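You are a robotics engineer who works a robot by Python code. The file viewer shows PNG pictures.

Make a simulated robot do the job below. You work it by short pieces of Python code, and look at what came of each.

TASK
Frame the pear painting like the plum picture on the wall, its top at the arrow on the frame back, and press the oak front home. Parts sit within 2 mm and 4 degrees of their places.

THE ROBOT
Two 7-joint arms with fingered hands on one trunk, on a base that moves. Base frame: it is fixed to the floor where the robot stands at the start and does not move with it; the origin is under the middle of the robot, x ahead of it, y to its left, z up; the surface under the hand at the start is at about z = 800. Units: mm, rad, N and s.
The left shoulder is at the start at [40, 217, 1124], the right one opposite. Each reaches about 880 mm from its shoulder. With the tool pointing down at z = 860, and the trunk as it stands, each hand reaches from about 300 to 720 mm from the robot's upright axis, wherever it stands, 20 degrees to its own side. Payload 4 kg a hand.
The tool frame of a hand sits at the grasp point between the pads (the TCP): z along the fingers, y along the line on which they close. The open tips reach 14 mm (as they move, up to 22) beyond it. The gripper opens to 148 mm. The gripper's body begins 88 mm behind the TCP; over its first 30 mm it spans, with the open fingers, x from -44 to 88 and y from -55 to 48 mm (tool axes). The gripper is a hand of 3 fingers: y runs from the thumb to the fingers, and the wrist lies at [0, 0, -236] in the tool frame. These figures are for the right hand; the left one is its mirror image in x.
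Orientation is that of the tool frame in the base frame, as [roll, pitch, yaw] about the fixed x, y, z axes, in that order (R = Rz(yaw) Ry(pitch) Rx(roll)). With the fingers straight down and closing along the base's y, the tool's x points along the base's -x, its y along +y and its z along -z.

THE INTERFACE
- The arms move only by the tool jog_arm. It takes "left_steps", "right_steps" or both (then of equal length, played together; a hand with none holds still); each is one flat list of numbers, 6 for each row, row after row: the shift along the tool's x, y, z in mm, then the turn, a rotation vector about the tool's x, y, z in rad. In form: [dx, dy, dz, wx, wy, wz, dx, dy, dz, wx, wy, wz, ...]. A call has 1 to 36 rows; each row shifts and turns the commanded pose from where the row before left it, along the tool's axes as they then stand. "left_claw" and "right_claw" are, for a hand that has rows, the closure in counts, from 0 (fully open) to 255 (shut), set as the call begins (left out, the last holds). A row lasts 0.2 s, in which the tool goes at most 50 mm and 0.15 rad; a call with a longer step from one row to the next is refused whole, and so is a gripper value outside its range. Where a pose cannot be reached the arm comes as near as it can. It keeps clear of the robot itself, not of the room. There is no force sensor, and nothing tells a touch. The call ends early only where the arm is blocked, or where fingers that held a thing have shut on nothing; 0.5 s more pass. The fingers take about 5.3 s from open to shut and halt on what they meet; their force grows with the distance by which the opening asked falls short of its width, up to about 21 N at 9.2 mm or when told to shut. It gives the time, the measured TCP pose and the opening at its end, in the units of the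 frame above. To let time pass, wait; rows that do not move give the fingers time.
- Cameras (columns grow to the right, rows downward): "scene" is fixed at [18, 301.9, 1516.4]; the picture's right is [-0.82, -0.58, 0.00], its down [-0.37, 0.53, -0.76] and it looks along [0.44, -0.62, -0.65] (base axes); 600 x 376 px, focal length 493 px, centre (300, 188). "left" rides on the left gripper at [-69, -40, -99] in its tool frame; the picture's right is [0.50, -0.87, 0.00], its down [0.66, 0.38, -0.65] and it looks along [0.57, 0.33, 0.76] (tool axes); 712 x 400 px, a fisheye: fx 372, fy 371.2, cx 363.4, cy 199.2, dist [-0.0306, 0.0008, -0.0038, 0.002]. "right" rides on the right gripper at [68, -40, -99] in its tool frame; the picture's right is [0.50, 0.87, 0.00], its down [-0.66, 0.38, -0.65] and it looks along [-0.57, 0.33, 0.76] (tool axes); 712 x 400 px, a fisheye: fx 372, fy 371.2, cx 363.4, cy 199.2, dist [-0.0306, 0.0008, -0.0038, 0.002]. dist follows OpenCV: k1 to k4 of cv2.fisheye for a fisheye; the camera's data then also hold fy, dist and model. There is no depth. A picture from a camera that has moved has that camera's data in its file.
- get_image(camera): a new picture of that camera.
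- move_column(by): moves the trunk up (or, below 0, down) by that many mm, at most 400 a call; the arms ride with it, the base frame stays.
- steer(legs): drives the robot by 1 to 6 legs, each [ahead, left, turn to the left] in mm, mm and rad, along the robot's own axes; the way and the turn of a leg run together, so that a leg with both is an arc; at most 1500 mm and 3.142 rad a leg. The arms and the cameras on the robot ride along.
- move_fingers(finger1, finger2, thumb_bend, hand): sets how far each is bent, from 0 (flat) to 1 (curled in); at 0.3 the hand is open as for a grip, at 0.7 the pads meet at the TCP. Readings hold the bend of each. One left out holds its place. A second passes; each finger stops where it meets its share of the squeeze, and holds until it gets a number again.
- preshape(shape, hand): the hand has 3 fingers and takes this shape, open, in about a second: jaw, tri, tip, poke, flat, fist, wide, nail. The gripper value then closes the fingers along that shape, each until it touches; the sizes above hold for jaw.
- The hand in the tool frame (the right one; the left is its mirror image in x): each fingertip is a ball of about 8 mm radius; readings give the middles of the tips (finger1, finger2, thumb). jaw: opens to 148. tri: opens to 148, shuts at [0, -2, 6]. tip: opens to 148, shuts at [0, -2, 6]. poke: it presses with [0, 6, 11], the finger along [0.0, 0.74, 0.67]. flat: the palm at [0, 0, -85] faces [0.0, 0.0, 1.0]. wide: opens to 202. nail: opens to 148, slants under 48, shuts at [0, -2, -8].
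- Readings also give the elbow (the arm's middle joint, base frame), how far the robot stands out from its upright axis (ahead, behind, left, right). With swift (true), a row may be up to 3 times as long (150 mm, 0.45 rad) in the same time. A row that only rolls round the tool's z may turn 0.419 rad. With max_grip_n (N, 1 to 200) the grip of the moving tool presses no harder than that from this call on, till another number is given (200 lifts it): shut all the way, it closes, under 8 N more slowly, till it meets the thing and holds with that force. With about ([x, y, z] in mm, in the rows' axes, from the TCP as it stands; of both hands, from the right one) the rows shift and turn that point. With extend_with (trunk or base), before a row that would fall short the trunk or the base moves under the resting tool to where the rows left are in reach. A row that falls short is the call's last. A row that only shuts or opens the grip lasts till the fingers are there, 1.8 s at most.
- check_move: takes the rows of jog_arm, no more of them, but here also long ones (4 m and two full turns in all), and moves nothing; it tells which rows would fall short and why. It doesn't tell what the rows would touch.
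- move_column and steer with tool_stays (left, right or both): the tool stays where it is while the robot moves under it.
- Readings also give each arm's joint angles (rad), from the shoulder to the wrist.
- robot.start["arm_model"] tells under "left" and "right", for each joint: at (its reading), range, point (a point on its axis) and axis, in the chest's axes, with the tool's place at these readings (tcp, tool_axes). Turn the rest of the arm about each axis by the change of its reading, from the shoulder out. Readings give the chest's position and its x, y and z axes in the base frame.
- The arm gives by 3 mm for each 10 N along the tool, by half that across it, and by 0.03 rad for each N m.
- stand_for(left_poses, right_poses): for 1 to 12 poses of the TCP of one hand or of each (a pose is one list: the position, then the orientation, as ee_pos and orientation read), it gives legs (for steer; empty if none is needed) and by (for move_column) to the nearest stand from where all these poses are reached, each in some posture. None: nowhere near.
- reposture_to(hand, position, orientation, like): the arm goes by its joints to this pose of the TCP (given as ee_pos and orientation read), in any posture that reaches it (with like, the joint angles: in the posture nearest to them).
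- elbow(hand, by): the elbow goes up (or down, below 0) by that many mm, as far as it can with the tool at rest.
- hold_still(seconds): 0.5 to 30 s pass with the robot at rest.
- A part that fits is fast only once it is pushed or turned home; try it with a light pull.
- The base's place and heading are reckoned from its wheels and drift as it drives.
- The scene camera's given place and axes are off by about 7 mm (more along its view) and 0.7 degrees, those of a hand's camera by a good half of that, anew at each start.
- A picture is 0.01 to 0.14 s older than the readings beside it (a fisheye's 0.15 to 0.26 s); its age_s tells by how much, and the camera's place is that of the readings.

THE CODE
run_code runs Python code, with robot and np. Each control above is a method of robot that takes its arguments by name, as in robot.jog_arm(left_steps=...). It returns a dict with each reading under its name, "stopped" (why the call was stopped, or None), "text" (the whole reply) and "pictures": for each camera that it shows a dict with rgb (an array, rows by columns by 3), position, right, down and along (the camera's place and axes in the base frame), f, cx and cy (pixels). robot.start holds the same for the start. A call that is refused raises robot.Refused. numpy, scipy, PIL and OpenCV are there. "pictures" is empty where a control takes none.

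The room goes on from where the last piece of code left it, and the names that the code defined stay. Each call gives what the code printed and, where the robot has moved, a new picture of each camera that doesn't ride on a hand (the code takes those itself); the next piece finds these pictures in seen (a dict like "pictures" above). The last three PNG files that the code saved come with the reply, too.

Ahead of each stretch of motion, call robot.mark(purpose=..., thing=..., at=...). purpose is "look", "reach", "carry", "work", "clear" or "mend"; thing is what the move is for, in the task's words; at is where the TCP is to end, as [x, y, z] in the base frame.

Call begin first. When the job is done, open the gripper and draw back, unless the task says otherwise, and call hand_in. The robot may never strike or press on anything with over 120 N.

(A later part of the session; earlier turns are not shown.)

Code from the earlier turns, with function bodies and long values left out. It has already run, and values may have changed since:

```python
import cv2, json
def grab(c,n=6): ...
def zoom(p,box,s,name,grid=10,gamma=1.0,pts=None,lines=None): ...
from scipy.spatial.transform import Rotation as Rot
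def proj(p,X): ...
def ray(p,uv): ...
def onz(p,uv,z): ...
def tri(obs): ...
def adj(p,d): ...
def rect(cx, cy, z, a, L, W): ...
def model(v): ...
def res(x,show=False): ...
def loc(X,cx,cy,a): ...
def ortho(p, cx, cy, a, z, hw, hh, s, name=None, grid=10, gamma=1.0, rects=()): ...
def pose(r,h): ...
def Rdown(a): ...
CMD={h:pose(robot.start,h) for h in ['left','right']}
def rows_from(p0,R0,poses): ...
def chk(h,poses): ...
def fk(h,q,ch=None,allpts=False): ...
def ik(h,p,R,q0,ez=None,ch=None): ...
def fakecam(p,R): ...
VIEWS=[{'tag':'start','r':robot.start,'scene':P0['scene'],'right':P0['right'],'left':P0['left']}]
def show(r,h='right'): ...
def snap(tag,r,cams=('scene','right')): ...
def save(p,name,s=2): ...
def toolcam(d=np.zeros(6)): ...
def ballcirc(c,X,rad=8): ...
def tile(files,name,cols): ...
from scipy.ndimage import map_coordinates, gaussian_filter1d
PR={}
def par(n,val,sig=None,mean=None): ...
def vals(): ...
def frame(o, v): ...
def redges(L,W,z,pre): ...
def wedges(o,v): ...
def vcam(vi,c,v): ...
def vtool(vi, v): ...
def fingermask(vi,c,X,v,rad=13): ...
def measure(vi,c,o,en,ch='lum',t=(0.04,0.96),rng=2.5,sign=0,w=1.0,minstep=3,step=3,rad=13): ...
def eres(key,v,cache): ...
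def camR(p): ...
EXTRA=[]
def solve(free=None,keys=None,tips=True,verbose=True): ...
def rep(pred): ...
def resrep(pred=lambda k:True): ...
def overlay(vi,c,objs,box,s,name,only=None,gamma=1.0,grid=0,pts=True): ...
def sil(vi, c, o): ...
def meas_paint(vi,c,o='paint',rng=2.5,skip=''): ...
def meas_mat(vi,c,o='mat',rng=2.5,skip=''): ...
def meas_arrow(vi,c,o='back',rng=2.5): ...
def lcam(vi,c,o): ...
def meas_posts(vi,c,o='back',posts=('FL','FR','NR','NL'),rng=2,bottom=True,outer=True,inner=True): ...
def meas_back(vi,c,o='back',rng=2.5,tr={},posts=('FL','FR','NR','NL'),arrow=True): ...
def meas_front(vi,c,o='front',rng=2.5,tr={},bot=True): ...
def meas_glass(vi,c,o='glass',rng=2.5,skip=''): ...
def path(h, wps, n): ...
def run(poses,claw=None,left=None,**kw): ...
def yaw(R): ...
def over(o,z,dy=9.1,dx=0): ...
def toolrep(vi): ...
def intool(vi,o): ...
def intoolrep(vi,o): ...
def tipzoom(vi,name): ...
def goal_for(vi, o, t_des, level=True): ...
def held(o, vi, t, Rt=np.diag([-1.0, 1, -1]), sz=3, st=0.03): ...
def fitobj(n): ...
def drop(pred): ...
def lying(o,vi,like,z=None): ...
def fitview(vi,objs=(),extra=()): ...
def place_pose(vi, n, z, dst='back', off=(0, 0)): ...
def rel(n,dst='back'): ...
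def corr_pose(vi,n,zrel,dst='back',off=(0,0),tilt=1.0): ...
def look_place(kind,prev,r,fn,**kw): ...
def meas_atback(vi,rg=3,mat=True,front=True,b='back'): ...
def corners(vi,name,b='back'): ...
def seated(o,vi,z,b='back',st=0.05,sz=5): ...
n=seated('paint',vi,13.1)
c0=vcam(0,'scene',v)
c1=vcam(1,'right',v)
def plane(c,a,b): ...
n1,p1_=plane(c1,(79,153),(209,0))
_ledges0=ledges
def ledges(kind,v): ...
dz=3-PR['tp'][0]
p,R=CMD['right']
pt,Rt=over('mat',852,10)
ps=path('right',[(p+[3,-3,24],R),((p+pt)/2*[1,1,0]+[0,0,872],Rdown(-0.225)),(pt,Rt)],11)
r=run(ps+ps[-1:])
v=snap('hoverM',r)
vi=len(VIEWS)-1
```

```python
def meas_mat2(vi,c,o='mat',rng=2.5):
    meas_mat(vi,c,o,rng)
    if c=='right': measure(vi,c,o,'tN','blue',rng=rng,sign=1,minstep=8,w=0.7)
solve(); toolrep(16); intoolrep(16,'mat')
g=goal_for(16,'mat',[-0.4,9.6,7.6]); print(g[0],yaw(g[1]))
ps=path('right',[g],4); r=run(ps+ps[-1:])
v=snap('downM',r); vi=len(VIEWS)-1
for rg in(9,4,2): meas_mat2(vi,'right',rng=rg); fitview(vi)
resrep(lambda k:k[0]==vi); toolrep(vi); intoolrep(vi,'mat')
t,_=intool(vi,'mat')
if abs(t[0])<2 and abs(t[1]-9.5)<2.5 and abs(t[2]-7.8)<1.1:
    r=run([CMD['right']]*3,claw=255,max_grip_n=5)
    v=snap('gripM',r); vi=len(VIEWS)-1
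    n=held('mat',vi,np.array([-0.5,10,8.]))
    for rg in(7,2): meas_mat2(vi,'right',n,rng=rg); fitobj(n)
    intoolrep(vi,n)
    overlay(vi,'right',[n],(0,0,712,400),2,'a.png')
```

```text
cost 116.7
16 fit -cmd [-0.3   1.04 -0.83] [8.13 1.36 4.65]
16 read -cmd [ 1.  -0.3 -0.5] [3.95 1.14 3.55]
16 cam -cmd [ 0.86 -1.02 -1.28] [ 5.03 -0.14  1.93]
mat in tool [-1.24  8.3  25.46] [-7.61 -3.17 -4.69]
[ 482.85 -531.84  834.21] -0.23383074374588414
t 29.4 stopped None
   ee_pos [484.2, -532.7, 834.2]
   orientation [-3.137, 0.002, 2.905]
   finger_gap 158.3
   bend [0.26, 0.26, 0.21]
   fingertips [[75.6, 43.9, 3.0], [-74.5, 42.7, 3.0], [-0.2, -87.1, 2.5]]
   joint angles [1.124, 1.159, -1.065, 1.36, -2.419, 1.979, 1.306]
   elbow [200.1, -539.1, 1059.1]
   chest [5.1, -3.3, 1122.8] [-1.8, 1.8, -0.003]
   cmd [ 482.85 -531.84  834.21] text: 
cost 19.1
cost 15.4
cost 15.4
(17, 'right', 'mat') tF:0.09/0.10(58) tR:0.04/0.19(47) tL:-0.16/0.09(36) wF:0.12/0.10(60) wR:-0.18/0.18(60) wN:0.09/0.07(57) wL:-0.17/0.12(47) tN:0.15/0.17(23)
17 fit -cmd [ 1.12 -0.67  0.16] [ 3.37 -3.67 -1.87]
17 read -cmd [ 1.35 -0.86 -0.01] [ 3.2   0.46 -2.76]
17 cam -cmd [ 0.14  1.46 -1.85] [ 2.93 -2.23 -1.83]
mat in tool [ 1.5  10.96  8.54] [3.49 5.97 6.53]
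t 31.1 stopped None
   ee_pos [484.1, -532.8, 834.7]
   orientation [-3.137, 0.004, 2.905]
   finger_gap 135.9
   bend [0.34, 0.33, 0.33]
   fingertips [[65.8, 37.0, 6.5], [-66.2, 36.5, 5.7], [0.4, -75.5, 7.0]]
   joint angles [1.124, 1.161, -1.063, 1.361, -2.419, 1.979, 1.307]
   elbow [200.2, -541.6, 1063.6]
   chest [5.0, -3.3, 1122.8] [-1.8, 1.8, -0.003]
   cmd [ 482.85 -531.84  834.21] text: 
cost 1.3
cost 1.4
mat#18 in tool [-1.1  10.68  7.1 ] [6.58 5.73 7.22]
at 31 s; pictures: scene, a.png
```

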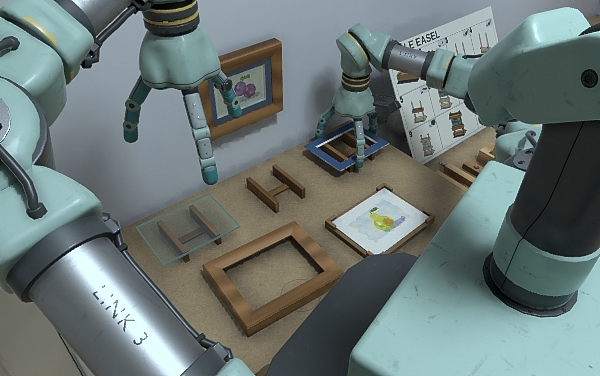

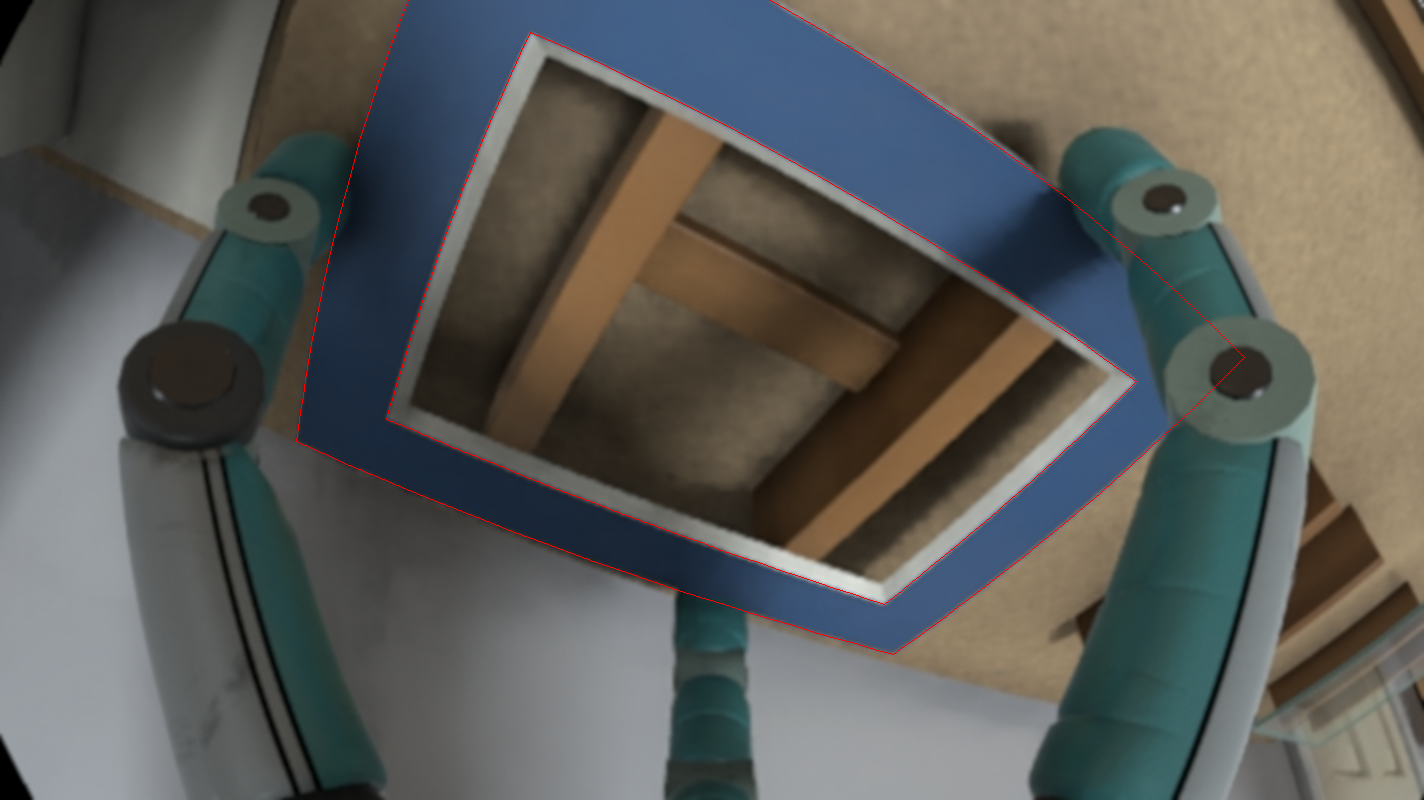

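```python
v=vals(); ZP=v['zt']+v['hb']+v['hp']
pt,Rt=place_pose(18,'mat#18',ZP+3.5); pt=pt+[0,-0.2,0.5]
robot.mark(purpose='carry',thing='blue mat',at=(pt-[0,0,4.5]).round(1).tolist())
p,R=CMD['right']; print(pt,yaw(Rt))
ps=path('right',[(p+[0,0,12],R),(p+[-10,8,24],R),((p+pt)/2*[1,1,0]+[0,0,868],Rdown(-0.228)),(pt+[8,-7,16],Rt),(pt,Rt)],16)
r=run(ps+ps[-1:])
if r['stopped']: r=run([CMD['right']],claw=55)
else:
    vi,n=look_place('mat','mat#18',r,meas_mat2,mat=False)
    overlay(vi,'right',['back','front',n],(0,0,712,400),2,'a.png')
    corners(vi,'b.png'); overlay(vi,'scene',[n],(310,160,450,270),9,'c.png',gamma=0.8)
```

```text
[ 303.74 -372.35  831.53] -0.22205976620507664
t 34.7 stopped None
   ee_pos [303.9, -372.3, 830.9]
   orientation [-3.137, 0.005, 2.922]
   finger_gap 136.0
   bend [0.34, 0.33, 0.33]
   fingertips [[64.3, 36.5, 6.4], [-66.0, 38.1, 6.2], [0.4, -75.5, 7.0]]
   joint angles [0.834, 1.417, -0.988, 2.379, -2.356, 1.874, 2.126]
   elbow [109.8, -572.8, 1083.0]
   chest [3.3, -2.0, 1124.2] [-1.8, 1.8, -0.003]
   cmd [ 303.74 -372.35  831.53] text: 
cost 0.9
cost 0.9
cost 20.6
cost 14.3
(19, 'right', 'mat#19') tF:-0.02/0.10(47) tR:0.00/0.06(11) tL:0.04/0.07(28) wF:0.15/0.12(60) wR:0.01/0.13(60) wN:0.03/0.08(49) wL:-0.03/0.07(37) tN:-0.18/0.08(17)
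(19, 'right', 'back') tN:0.23/0.21(17) tR:-0.77/0.84(5) FRos:-0.46/1.12(9)
(19, 'right', 'front') bR:0.37/0.07(21)
(19, 'scene', 'mat#19') tF:-0.49/0.04(11) tR:0.06/0.07(6) wF:-0.34/0.07(14) wR:0.23/0.06(3) wN:0.74/0.09(7) wL:-0.03/0.07(12)
19 fit -cmd [ 1.28  0.63 -0.12] [4.2  1.17 3.69]
19 read -cmd [ 0.16  0.05 -0.63] [2.08 0.31 2.47]
19 cam -cmd [ 1.33  1.11 -0.26] [3.99 2.18 2.09]
mat#19 in tool [-1.   11.57  7.33] [12.9   4.87  9.23]
mat#19 rel back [ 1.02  1.61 25.72] z 824.05 [10.17  1.17  5.71] post top 22.04 board 13.5
at 35 s; pictures: scene, a.png, b.png, c.png
```

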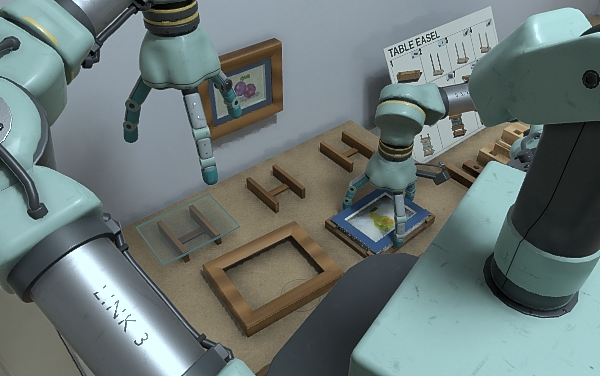

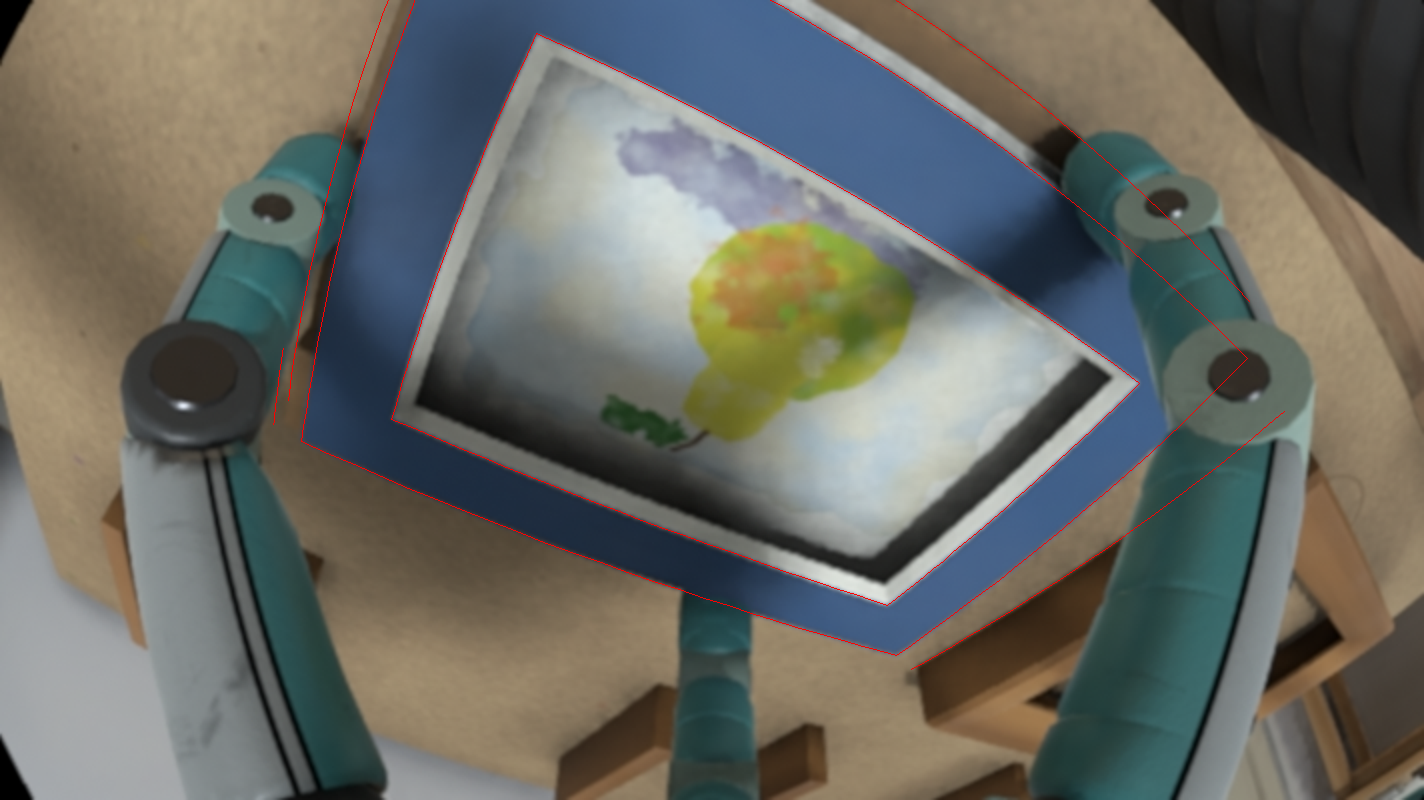

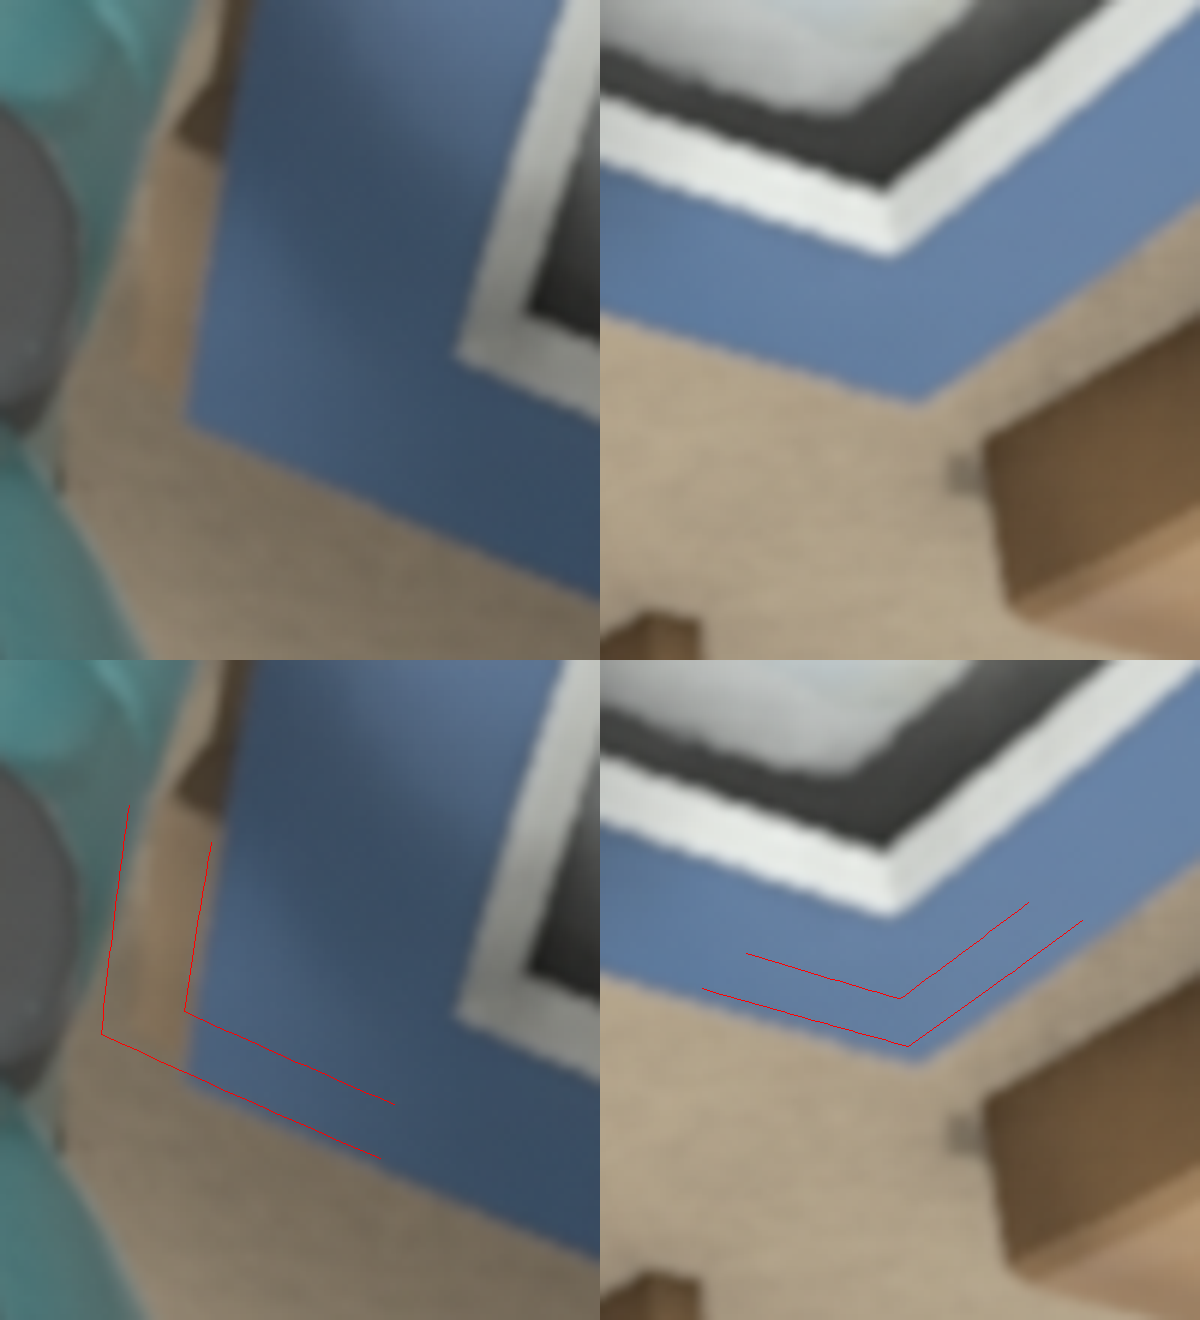

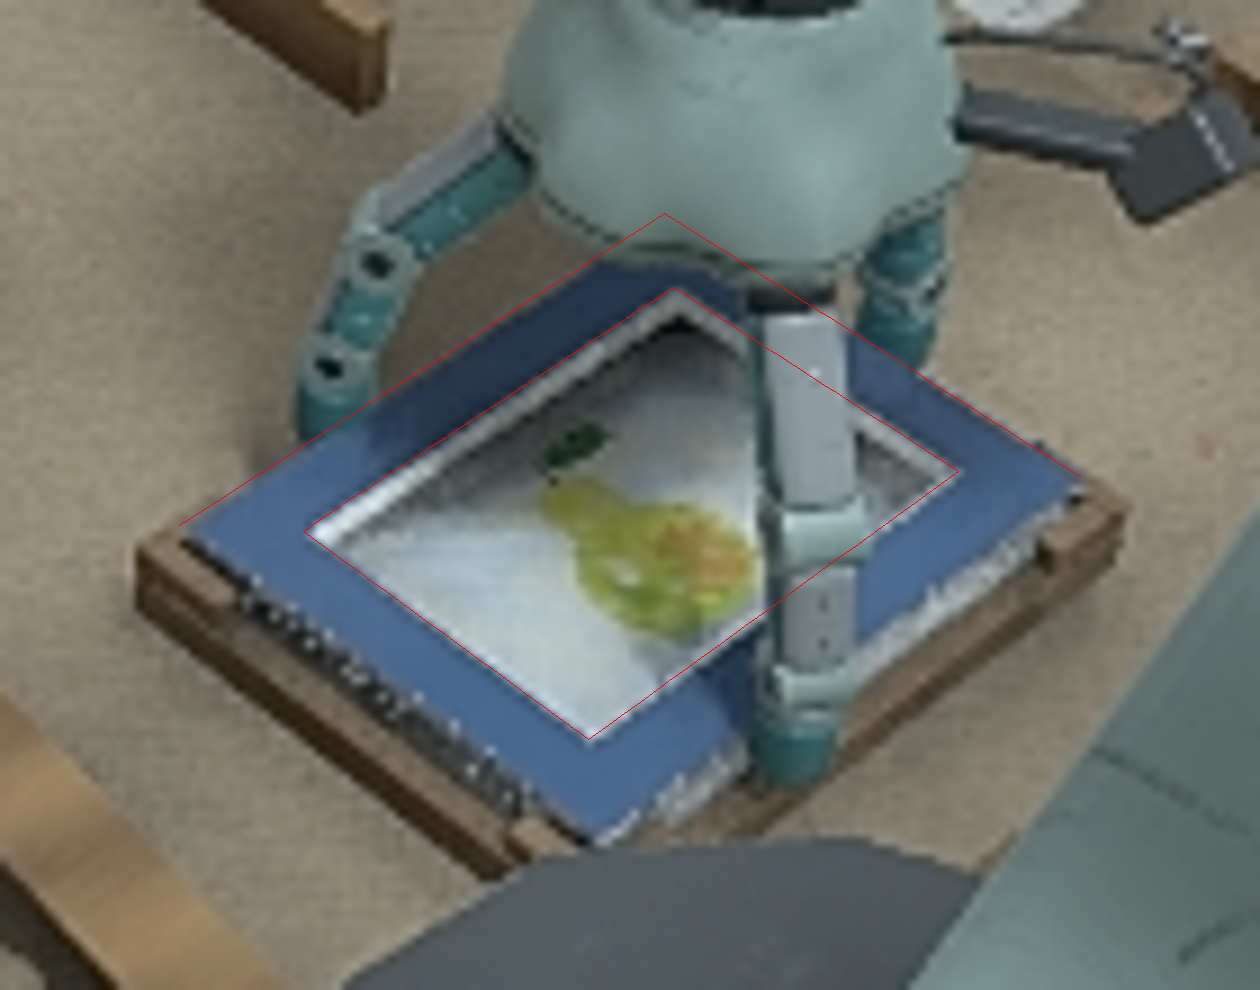

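```python
from scipy.ndimage import gaussian_filter
def hp(rgb):
    l=np.log(rgb+10); return (gaussian_filter(l,(0.8,0.8,0))-gaussian_filter(l,(3,3,0))).astype(np.float32)
def match(ref,vi,items,half=13,sr=9,c='right',verbose=True):
    v=vals(); cr=vcam(ref,c,v); cc=vcam(vi,c,v); A=hp(VIEWS[ref][c]['rgb']); B=hp(VIEWS[vi][c]['rgb']); out=[]
    for it in items:
        (u,w),z=it[:2]; hf=it[2] if len(it)>2 else half
        X=onz(cr,[(u,w)],z)[0]; uc=proj(cc,X)[0]; x,y=int(round(uc[0])),int(round(uc[1]))
        if x-hf-sr<0 or y-hf-sr<0 or x+hf+sr>=B.shape[1] or y+hf+sr>=B.shape[0]: continue
        gx,gy=np.meshgrid(np.arange(x-hf,x+hf+1),np.arange(y-hf,y+hf+1)); ur=proj(cr,onz(cc,np.c_[gx.ravel(),gy.ravel()],z))
        T_=np.stack([map_coordinates(A[...,k],[ur[:,1],ur[:,0]],order=3,mode='nearest').reshape(gx.shape) for k in range(3)],-1).astype(np.float32)
        s=cv2.matchTemplate(B[y-hf-sr:y+hf+sr+1,x-hf-sr:x+hf+sr+1],T_,cv2.TM_CCOEFF_NORMED); j,i=np.unravel_index(s.argmax(),s.shape)
        if not(0<i<2*sr and 0<j<2*sr): continue
        g=np.array([s[j,i+1]-s[j,i-1],s[j+1,i]-s[j-1,i]])/2; hxy=(s[j+1,i+1]+s[j-1,i-1]-s[j+1,i-1]-s[j-1,i+1])/4
        H=np.array([[s[j,i+1]+s[j,i-1]-2*s[j,i],hxy],[hxy,s[j+1,i]+s[j-1,i]-2*s[j,i]]]); d=np.array([i-sr,j-sr])-np.clip(np.linalg.solve(H,g),-1,1)
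        if s.max()>0.45: out.append((X,uc+d,float(s.max()),(u,w)))
    return out
def refitems(paint=True,front=True,stand=True):
    v=vals(); zt=v['zt']; zp=v['paint#15.z']+v['tp']
    it=[((u,w),zt,17) for u,w in [(45,50),(90,30),(135,30),(45,100),(35,160),(500,28),(545,28),(215,275),(260,290),(300,310),(240,330),(410,355)]]
    if paint: it+=[((u,w),zp) for u,w in [(325,88),(365,108),(352,150),(385,155),(425,180),(402,192),(318,222),(350,222),(440,150)]]
    if front: it+=[((459,343),zt,8),((463,373),zt+23,8),((695,321),zt+23,6)]
    if stand: it+=[((405,373),zt,8),((326,354),zt,7)]
    it+=[((143,184),zt+v['hb']+v['hp'],5)]
    return it
def fitview2(vi,objs,items,ref=15,iters=2,extra=()):
    for i in range(iters):
        m=match(ref,vi,items); X=np.array([a[0] for a in m]); U=np.array([a[1] for a in m])
        def fn(v):
            e=(proj(vcam(vi,'right',v),X)-U).ravel(); return np.sign(e)*np.sqrt(0.18*np.log1p(e*e/0.18))/0.2
        EXTRA[:]=[fn]; fitview(vi,objs,extra); EXTRA[:]=[]
    e=proj(vcam(vi,'right',vals()),X)-U
    print(' '.join(f'{a[3]}:{a[2]:.2f}[{b[0]:.1f},{b[1]:.1f}]' for a,b in zip(m,e)))
vi=19; n='mat#19'
drop(lambda k:k[0]==vi and k[2] in('back','front'))
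for i in range(6): PR[f'v{vi}right.{i}'][2]*=1.5
fitview2(vi,[n],refitems(),iters=3); rel(n)
meas_atback(vi,2,mat=False); meas_mat2(vi,'scene',n,2); fitview2(vi,[n],refitems(),iters=1); rel(n); toolrep(vi); resrep(lambda k:k[0]==vi)
corners(vi,'b.png')
```

```text
cost 44.2
cost 42.1
cost 42.1
(45, 50):0.98[-0.1,-0.1] (45, 100):0.95[-0.0,-0.1] (35, 160):0.95[-0.0,-0.1] (240, 330):0.86[0.0,0.0] (410, 355):0.97[0.0,0.0] (325, 88):0.99[-0.1,0.0] (365, 108):0.99[-0.0,0.1] (352, 150):0.99[-0.1,-0.1] (385, 155):0.98[-0.0,0.0] (425, 180):0.98[0.1,0.1] (402, 192):0.99[-0.1,0.1] (318, 222):0.99[-0.1,-0.0] (350, 222):0.99[-0.1,0.0] (440, 150):0.98[0.2,0.2] (459, 343):0.98[0.0,0.0] (463, 373):1.00[-0.0,0.1] (695, 321):0.97[0.1,-0.2] (405, 373):0.98[-0.0,-0.0] (326, 354):0.95[0.3,-0.0] (143, 184):0.78[-0.1,-0.1]
mat#19 rel back [ 1.09 -0.1  26.81] z 825.14 [12.63 -4.75  6.3 ] post top 22.04 board 13.5
cost 43.6
(45, 50):0.98[-0.0,-0.1] (45, 100):0.95[0.0,-0.1] (35, 160):0.95[-0.0,-0.1] (240, 330):0.86[0.0,0.0] (410, 355):0.97[0.0,0.0] (325, 88):0.99[-0.1,0.0] (365, 108):0.99[-0.0,0.1] (352, 150):0.99[-0.1,-0.1] (385, 155):0.98[-0.0,0.0] (425, 180):0.98[0.1,0.1] (402, 192):0.99[-0.0,0.0] (318, 222):0.99[-0.0,-0.0] (350, 222):0.99[-0.1,0.0] (440, 150):0.98[0.2,0.2] (459, 343):0.98[0.1,0.0] (463, 373):1.00[-0.0,0.1] (695, 321):0.97[0.1,-0.2] (405, 373):0.98[-0.0,-0.0] (326, 354):0.95[0.3,-0.0] (143, 184):0.78[-0.1,-0.1]
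mat#19 rel back [ 1.09 -0.11 26.82] z 825.14 [12.59 -4.74  6.28] post top 22.04 board 13.5
19 fit -cmd [ 0.86 -1.01  1.31] [3.66 0.15 2.53]
19 read -cmd [ 0.16  0.05 -0.63] [2.08 0.31 2.47]
19 cam -cmd [ 1.33  1.11 -0.26] [3.99 2.18 2.09]
(19, 'right', 'mat#19') tF:-0.06/0.11(47) tR:0.42/0.05(11) tL:-0.04/0.14(28) wF:0.22/0.08(60) wR:0.12/0.19(60) wN:-0.10/0.08(49) wL:0.20/0.16(37) tN:-0.03/0.06(17)
(19, 'scene', 'mat#19') tF:-0.95/0.03(10) tR:-0.81/0.09(5) wF:-0.75/0.07(13) wR:-0.68/0.07(3) wN:1.03/0.12(7) wL:1.09/0.07(12)
(19, 'right', 'back') tN:0.26/0.20(18) tR:-0.36/0.08(14) FRos:0.40/0.04(4)
(19, 'right', 'front') bR:-0.02/0.07(22)
at 35 s; pictures: b.png
```

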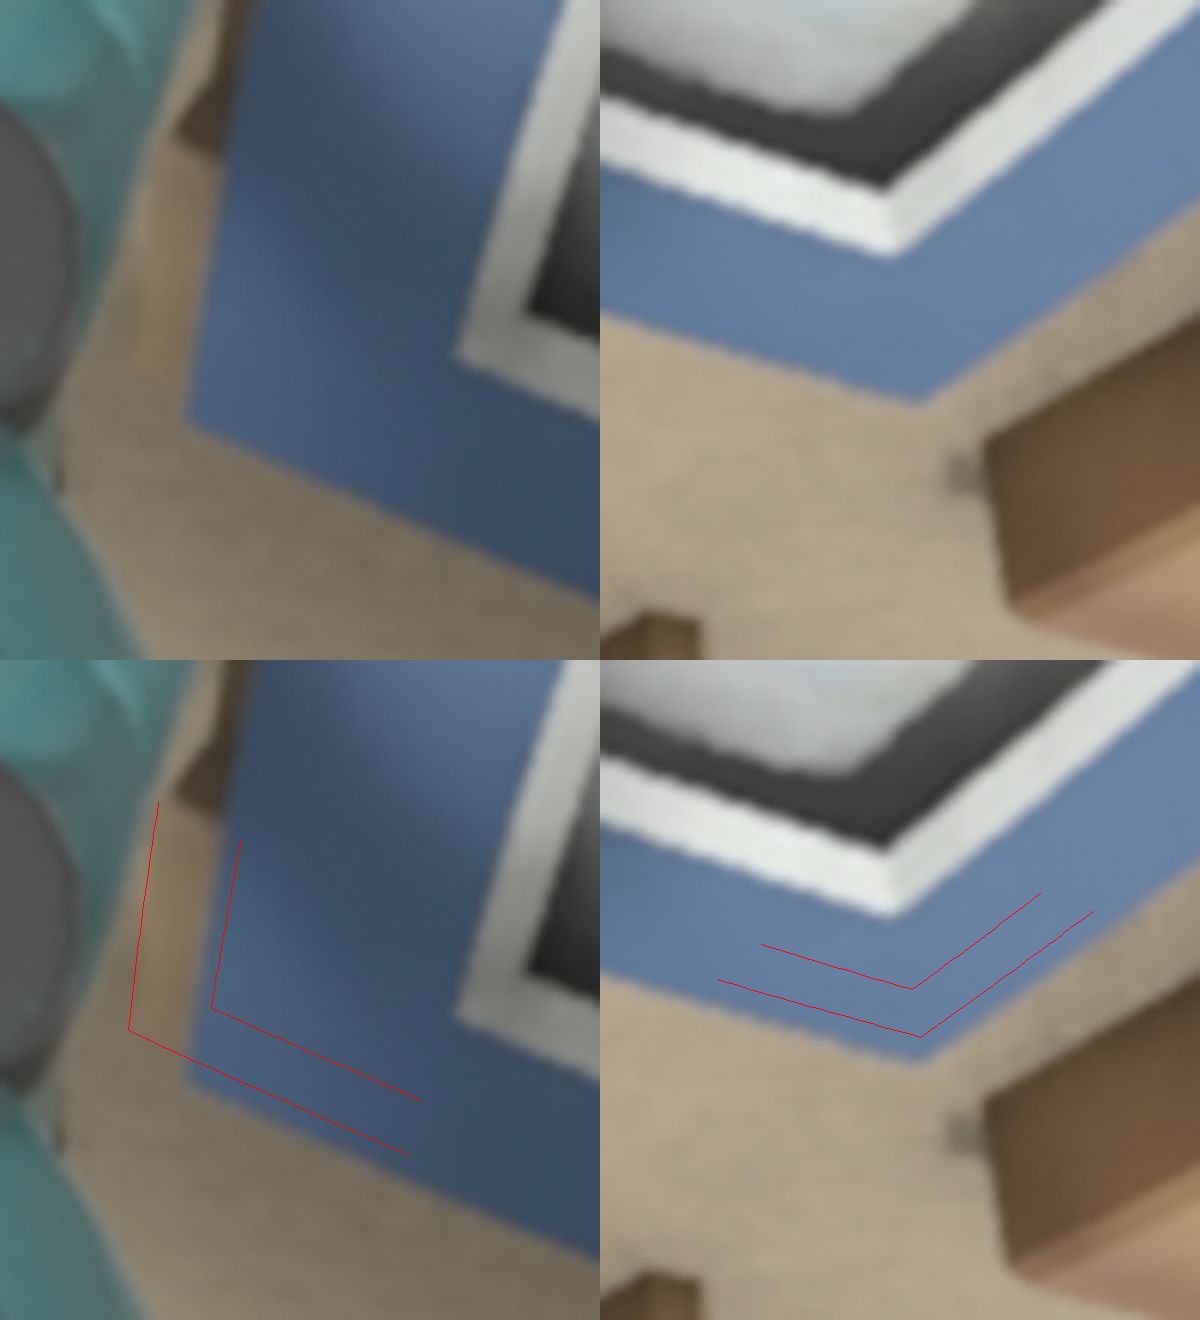

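```python
drop(lambda k:k[0]==19)
def look_place(kind,prev,r,fn,items=None,fns=None,ref=15):
    v=snap('place',r); vi=len(VIEWS)-1; pv=int(prev.split('#')[1]); items=items or refitems()
    ip=intool(pv,prev); vcam(vi,'right',vals())
    for i in range(6): PR[f'v{vi}right.{i}'][2]*=2
    fitview2(vi,[],items,ref=ref,iters=2)
    n=held(kind,vi,*ip)
    fn(vi,'right',n,rng=6); fitobj(n); fn(vi,'right',n,rng=2); fitobj(n); rel(n)
    (fns or fn)(vi,'scene',n,rng=2); fitobj(n)
    resrep(lambda k:k[0]==vi); toolrep(vi); intoolrep(vi,n); rel(n); return vi,n
r=robot.hold_still(seconds=0.5); show(r)
vi,n=look_place('mat','mat#19',r,meas_mat2)
corners(vi,'b.png')
```

```text
t 35.2 stopped None
   ee_pos [303.9, -372.1, 830.9]
   orientation [-3.137, 0.005, 2.922]
   finger_gap 136.0
   bend [0.34, 0.33, 0.33]
   fingertips [[64.3, 36.5, 6.4], [-66.0, 38.1, 6.2], [0.4, -75.5, 7.0]]
   joint angles [0.834, 1.417, -0.988, 2.379, -2.356, 1.874, 2.126]
   elbow [109.8, -572.8, 1083.0]
   chest [3.3, -1.9, 1124.2] [-1.8, 1.8, -0.003]
cost 6.3
cost 7.3
(45, 50):0.97[-0.0,-0.0] (90, 30):0.97[0.1,0.0] (135, 30):0.94[0.0,0.0] (45, 100):0.95[0.1,0.0] (35, 160):0.96[0.0,0.0] (240, 330):0.81[0.0,0.1] (410, 355):0.97[-0.0,-0.1] (325, 88):0.99[-0.0,-0.0] (365, 108):1.00[0.0,0.0] (352, 150):1.00[-0.0,-0.0] (385, 155):0.98[-0.1,-0.0] (425, 180):0.99[0.0,0.0] (402, 192):1.00[-0.0,0.0] (318, 222):0.99[-0.0,-0.0] (350, 222):1.00[-0.1,0.1] (440, 150):0.98[0.1,0.1] (459, 343):0.98[0.1,-0.0] (463, 373):0.99[-0.0,0.0] (695, 321):0.98[-0.0,-0.1] (405, 373):0.99[0.1,-0.0] (326, 354):0.98[-0.0,0.1] (143, 184):0.75[-0.7,-0.5]
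cost 1.0
cost 0.9
mat#20 rel back [ 0.39  0.81 24.95] z 823.27 [8.74 1.67 4.81] post top 22.04 board 13.5
cost 2.5
(20, 'right', 'mat#20') tF:-0.07/0.09(45) tR:0.11/0.04(11) tL:0.02/0.07(30) wF:0.08/0.10(60) wR:-0.02/0.11(60) wN:0.05/0.09(49) wL:0.02/0.06(38) tN:-0.11/0.07(17)
(20, 'scene', 'mat#20') tF:-0.04/0.06(10) tR:-0.08/0.06(6) wF:0.17/0.05(14) wR:0.08/0.08(3) wN:0.21/0.08(7) wL:0.17/0.07(12)
20 fit -cmd [ 0.47  0.17 -1.02] [4.61 1.27 2.65]
20 read -cmd [ 0.16  0.25 -0.63] [2.08 0.31 2.47]
20 cam -cmd [ 1.3   1.28 -0.27] [4.57 2.44 2.11]
mat#20 in tool [-1.06 11.39  7.23] [10.94  4.83  9.5 ]
mat#20 rel back [ 0.39  0.81 24.93] z 823.26 [8.58 1.31 4.94] post top 22.04 board 13.5
at 35 s; pictures: scene, b.png
```

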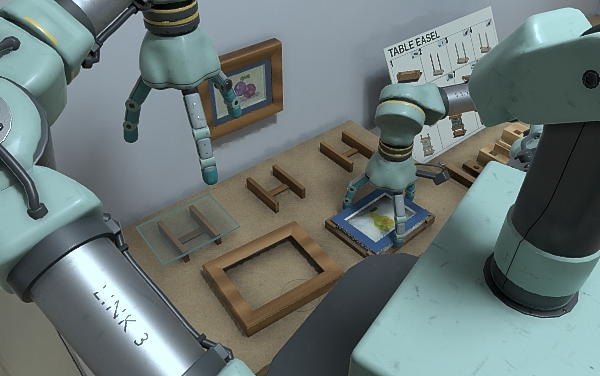

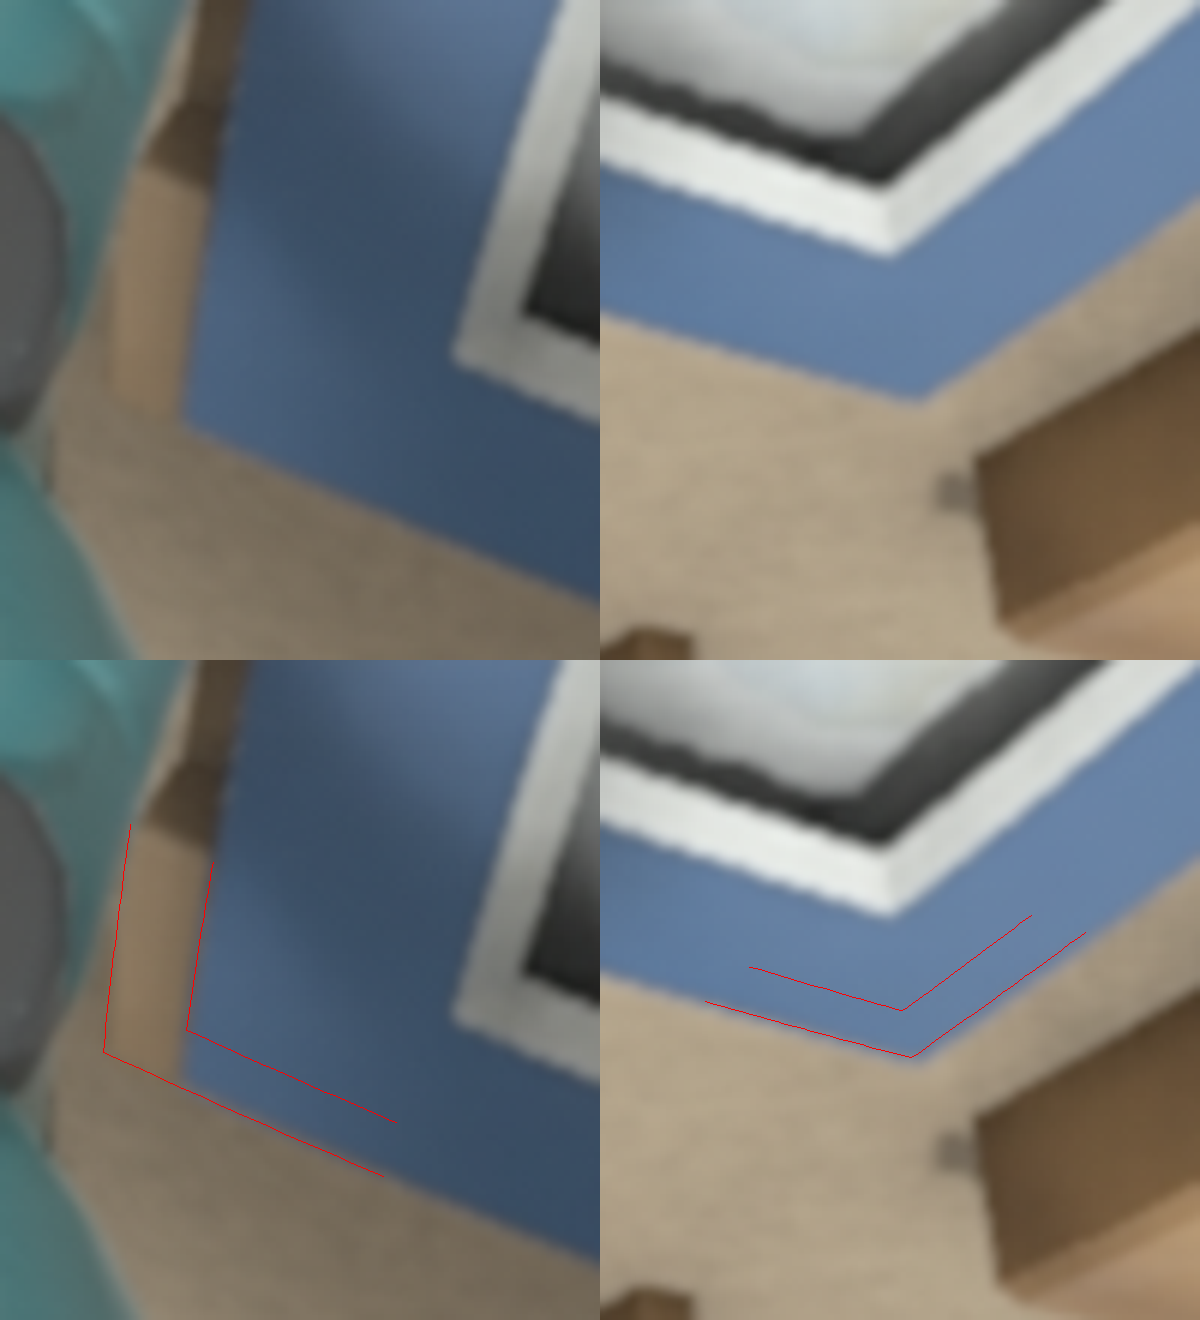

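```python
g=corr_pose(20,'mat#20',22.3,off=(-0.2,0.1),tilt=0.7); print(g[0]-CMD['right'][0])
ps=path('right',[g],2); r=run(ps+ps[-1:]*2)
vi,n=look_place('mat','mat#20',r,meas_mat2)
```

```text
[-0.78 -0.51 -2.57]
t 36.3 stopped None
   ee_pos [303.8, -372.7, 827.7]
   orientation [-3.134, 0.009, 2.912]
   finger_gap 136.4
   bend [0.34, 0.33, 0.33]
   fingertips [[65.8, 37.2, 7.1], [-66.0, 38.1, 6.2], [0.4, -75.5, 7.0]]
   joint angles [0.826, 1.419, -0.991, 2.382, -2.368, 1.868, 2.14]
   elbow [111.6, -573.6, 1083.7]
   chest [3.2, -1.9, 1124.2] [-1.8, 1.8, -0.003]
   cmd [ 302.97 -372.86  828.96] text: 
cost 13.5
cost 13.2
(45, 50):0.97[-0.1,0.0] (90, 30):0.96[0.0,0.0] (135, 30):0.93[0.0,-0.1] (45, 100):0.95[-0.0,0.1] (35, 160):0.85[0.2,0.4] (500, 28):0.75[0.8,-0.1] (545, 28):0.80[-0.0,0.2] (240, 330):0.86[-0.1,0.1] (410, 355):0.97[-0.3,0.0] (325, 88):1.00[-0.0,-0.1] (365, 108):1.00[0.0,0.0] (352, 150):1.00[-0.1,-0.0] (385, 155):0.99[-0.0,-0.0] (425, 180):0.98[0.0,0.1] (402, 192):0.99[-0.1,-0.0] (318, 222):0.99[-0.0,-0.0] (350, 222):0.99[-0.1,0.0] (440, 150):0.98[0.1,0.0] (459, 343):0.94[0.1,-0.0] (463, 373):1.00[0.0,-0.0] (405, 373):0.98[-0.1,-0.0] (326, 354):0.84[0.7,-0.0] (143, 184):0.79[0.0,-0.3]
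cost 0.8
cost 0.8
mat#21 rel back [-0.13 -0.45 22.13] z 820.46 [ 3.18 -1.43 -4.44] post top 22.04 board 13.5
cost 2.5
(21, 'right', 'mat#21') tF:-0.08/0.11(45) tR:0.08/0.05(11) tL:0.03/0.08(30) wF:0.06/0.10(60) wR:0.02/0.12(60) wN:-0.00/0.10(50) wL:0.01/0.06(39) tN:-0.04/0.08(18)
(21, 'scene', 'mat#21') tF:-0.14/0.04(10) tR:-0.09/0.02(6) wF:0.13/0.08(13) wR:0.12/0.06(4) wN:0.21/0.09(9) wL:0.18/0.07(12)
21 fit -cmd [ 0.54 -0.32 -1.22] [ 4.94 -2.42 -1.17]
21 read -cmd [ 0.83  0.16 -1.26] [ 4.32 -3.33 -2.6 ]
21 cam -cmd [ 0.65  1.22 -1.42] [ 3.91 -2.46 -3.37]
mat#21 in tool [-0.88 11.31  7.23] [10.29  6.19  9.04]
mat#21 rel back [-0.13 -0.45 22.11] z 820.44 [ 3.05 -1.78 -4.29] post top 22.04 board 13.5
at 36 s; pictures: scene
```

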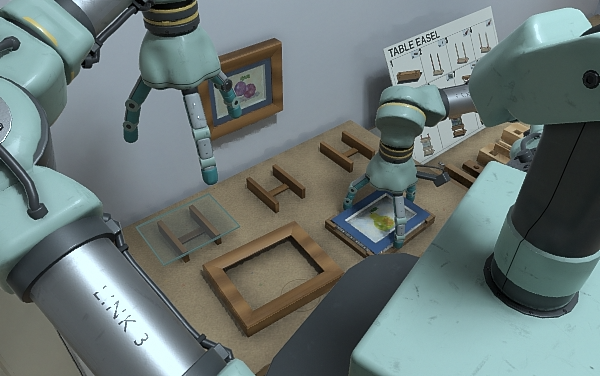

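```python
p,R=CMD['right']
ps=path('right',[(p+[0.1,0.45,-1.8],Rot.from_rotvec([0,0,0.002]).as_matrix()@R)],2); r=run(ps+ps[-1:]*2)
vi,n=look_place('mat','mat#21',r,meas_mat2)
def relv(n,dst='back'):
    v=vals(); p,R=frame(n,v); pb,Rb=frame(dst,v); return Rb.T@(p-pb),Rot.from_matrix(Rb.T@R).as_rotvec()
t,w=relv(n)
if abs(t[0])+75*abs(w[2])<1.0 and abs(t[1])+55*abs(w[2])<1.0:
    robot.mark(purpose='clear',thing='blue mat',at=CMD['right'][0].round(1).tolist())
    r=run([CMD['right']]*2,claw=55)
    v=snap('releaseM',r); vi=len(VIEWS)-1; vcam(vi,'right',vals())
    for i in range(6): PR[f'v{vi}right.{i}'][2]*=2
    fitview2(vi,[],refitems())
    n=seated('mat',vi,16.5)
    for rg in(7,2): meas_mat2(vi,'right',n,rng=rg); meas_mat2(vi,'scene',n,rng=min(rg,3)); fitobj(n)
    resrep(lambda k:k[0]==vi); toolrep(vi); rel(n)
    save(v['right'],'a.png'); zoom(v['scene'],(310,160,450,270),9,'c.png',grid=0,gamma=0.8)
```

```text
t 37.2 stopped None
   ee_pos [303.9, -372.3, 827.1]
   orientation [-3.134, 0.009, 2.912]
   finger_gap 136.4
   bend [0.34, 0.33, 0.33]
   fingertips [[65.8, 37.2, 7.1], [-66.0, 38.1, 6.2], [0.4, -75.5, 7.0]]
   joint angles [0.822, 1.417, -0.993, 2.382, -2.368, 1.864, 2.142]
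   elbow [110.3, -573.7, 1082.9]
   chest [2.9, -1.7, 1124.3] [-1.8, 1.8, -0.003]
   cmd [ 303.07 -372.41  827.16] text: 
cost 16.4
cost 15.0
(45, 50):0.97[-0.0,0.0] (90, 30):0.97[-0.0,0.0] (135, 30):0.93[-0.0,-0.1] (45, 100):0.94[-0.1,0.1] (35, 160):0.85[0.1,0.4] (500, 28):0.78[0.0,-0.9] (545, 28):0.78[-0.1,0.4] (215, 275):0.46[-0.1,-0.2] (300, 310):0.51[0.2,-0.3] (240, 330):0.83[-0.1,0.1] (410, 355):0.96[-0.1,0.1] (325, 88):1.00[0.1,-0.0] (365, 108):1.00[0.0,0.0] (352, 150):1.00[0.0,-0.1] (385, 155):0.99[-0.1,0.0] (425, 180):0.99[-0.0,0.0] (402, 192):0.99[-0.1,-0.0] (318, 222):0.98[-0.1,0.0] (350, 222):1.00[-0.1,0.1] (440, 150):0.98[0.2,0.1] (459, 343):0.98[0.2,-0.0] (463, 373):0.99[-0.1,-0.1] (405, 373):0.99[-0.0,0.1] (326, 354):0.88[0.7,0.1] (143, 184):0.81[-0.0,-0.2]
cost 0.8
cost 0.8
mat#22 rel back [-0.35 -0.06 21.53] z 819.85 [ 2.83 -0.56 -4.62] post top 22.04 board 13.5
cost 2.4
(22, 'right', 'mat#22') tF:-0.09/0.13(45) tR:0.10/0.04(11) tL:0.02/0.07(30) wF:0.08/0.10(60) wR:0.00/0.11(60) wN:-0.02/0.11(50) wL:-0.02/0.06(38) tN:0.02/0.07(18)
(22, 'scene', 'mat#22') tF:-0.05/0.04(10) tR:-0.10/0.04(6) wF:0.15/0.07(13) wR:0.12/0.04(4) wN:0.22/0.09(9) wL:0.18/0.09(12)
22 fit -cmd [ 0.28 -0.18 -0.05] [ 4.88 -2.66 -2.59]
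22 read -cmd [ 0.83  0.11 -0.06] [ 4.32 -3.32 -4.6 ]
22 cam -cmd [ 0.75 -0.23 -0.43] [ 3.86 -4.96 -2.8 ]
mat#22 in tool [-0.96 11.15  7.22] [10.06  7.1   8.28]
mat#22 rel back [-0.35 -0.06 21.5 ] z 819.83 [ 2.82 -1.12 -4.48] post top 22.04 board 13.5
t 38.8 stopped None
   ee_pos [304.4, -372.4, 826.1]
   orientation [-3.134, 0.011, 2.912]
   finger_gap 158.4
   bend [0.26, 0.25, 0.22]
   fingertips [[75.9, 43.3, 2.9], [-75.7, 44.6, 3.7], [0.2, -86.8, 3.4]]
   joint angles [0.82, 1.417, -0.995, 2.382, -2.374, 1.862, 2.145]
   elbow [110.3, -573.7, 1082.9]
   chest [3.3, -1.9, 1124.2] [-1.8, 1.8, -0.003]
   cmd [ 303.07 -372.41  827.16] text: 
cost 17.1
cost 13.6
(45, 50):0.97[-0.1,0.0] (90, 30):0.94[0.0,-0.0] (135, 30):0.88[-0.0,0.1] (45, 100):0.97[-0.1,0.0] (35, 160):0.59[0.4,0.5] (500, 28):0.87[0.9,0.1] (545, 28):0.89[0.0,0.3] (215, 275):0.89[-0.1,0.0] (260, 290):0.85[-0.0,-0.0] (300, 310):0.90[-0.2,0.0] (240, 330):0.80[-0.1,0.0] (410, 355):0.96[0.0,0.1] (325, 88):1.00[-0.0,-0.1] (365, 108):1.00[-0.0,-0.0] (352, 150):1.00[-0.1,-0.1] (385, 155):0.98[-0.1,-0.1] (425, 180):0.99[0.1,-0.0] (402, 192):0.99[-0.1,-0.1] (318, 222):0.99[-0.0,-0.1] (350, 222):0.99[-0.2,0.0] (440, 150):0.99[0.1,0.0] (459, 343):0.96[0.2,-0.0] (463, 373):0.99[-0.1,-0.1] (405, 373):0.98[-0.0,0.0] (326, 354):0.94[0.5,-0.1] (143, 184):0.97[0.2,-0.1]
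cost 5.0
cost 5.0
(23, 'right', 'mat#23') tF:-0.09/0.16(60) tR:0.11/0.36(50) tL:0.02/0.28(38) wF:-0.01/0.10(60) wR:-0.09/0.06(60) wN:-0.05/0.13(60) wL:-0.03/0.07(49) tN:-0.06/0.06(27)
(23, 'scene', 'mat#23') tF:-0.05/0.15(15) tR:-0.04/0.20(8) wF:0.15/0.07(14) wR:0.11/0.14(3) wN:0.23/0.08(9) wL:0.14/0.08(11)
23 fit -cmd [ 0.64 -0.26 -1.68] [ 3.63 -3.54 -3.31]
23 read -cmd [ 1.33  0.01 -1.06] [ 3.87 -5.27 -4.59]
23 cam -cmd [ 0.93  0.58 -0.74] [ 3.78 -3.58 -3.85]
mat#23 rel back [ 0.6   0.2  16.54] z 814.86 [ 0.17 -0.07 -1.19] post top 22.04 board 13.5
at 39 s; pictures: scene, a.png, c.png
```

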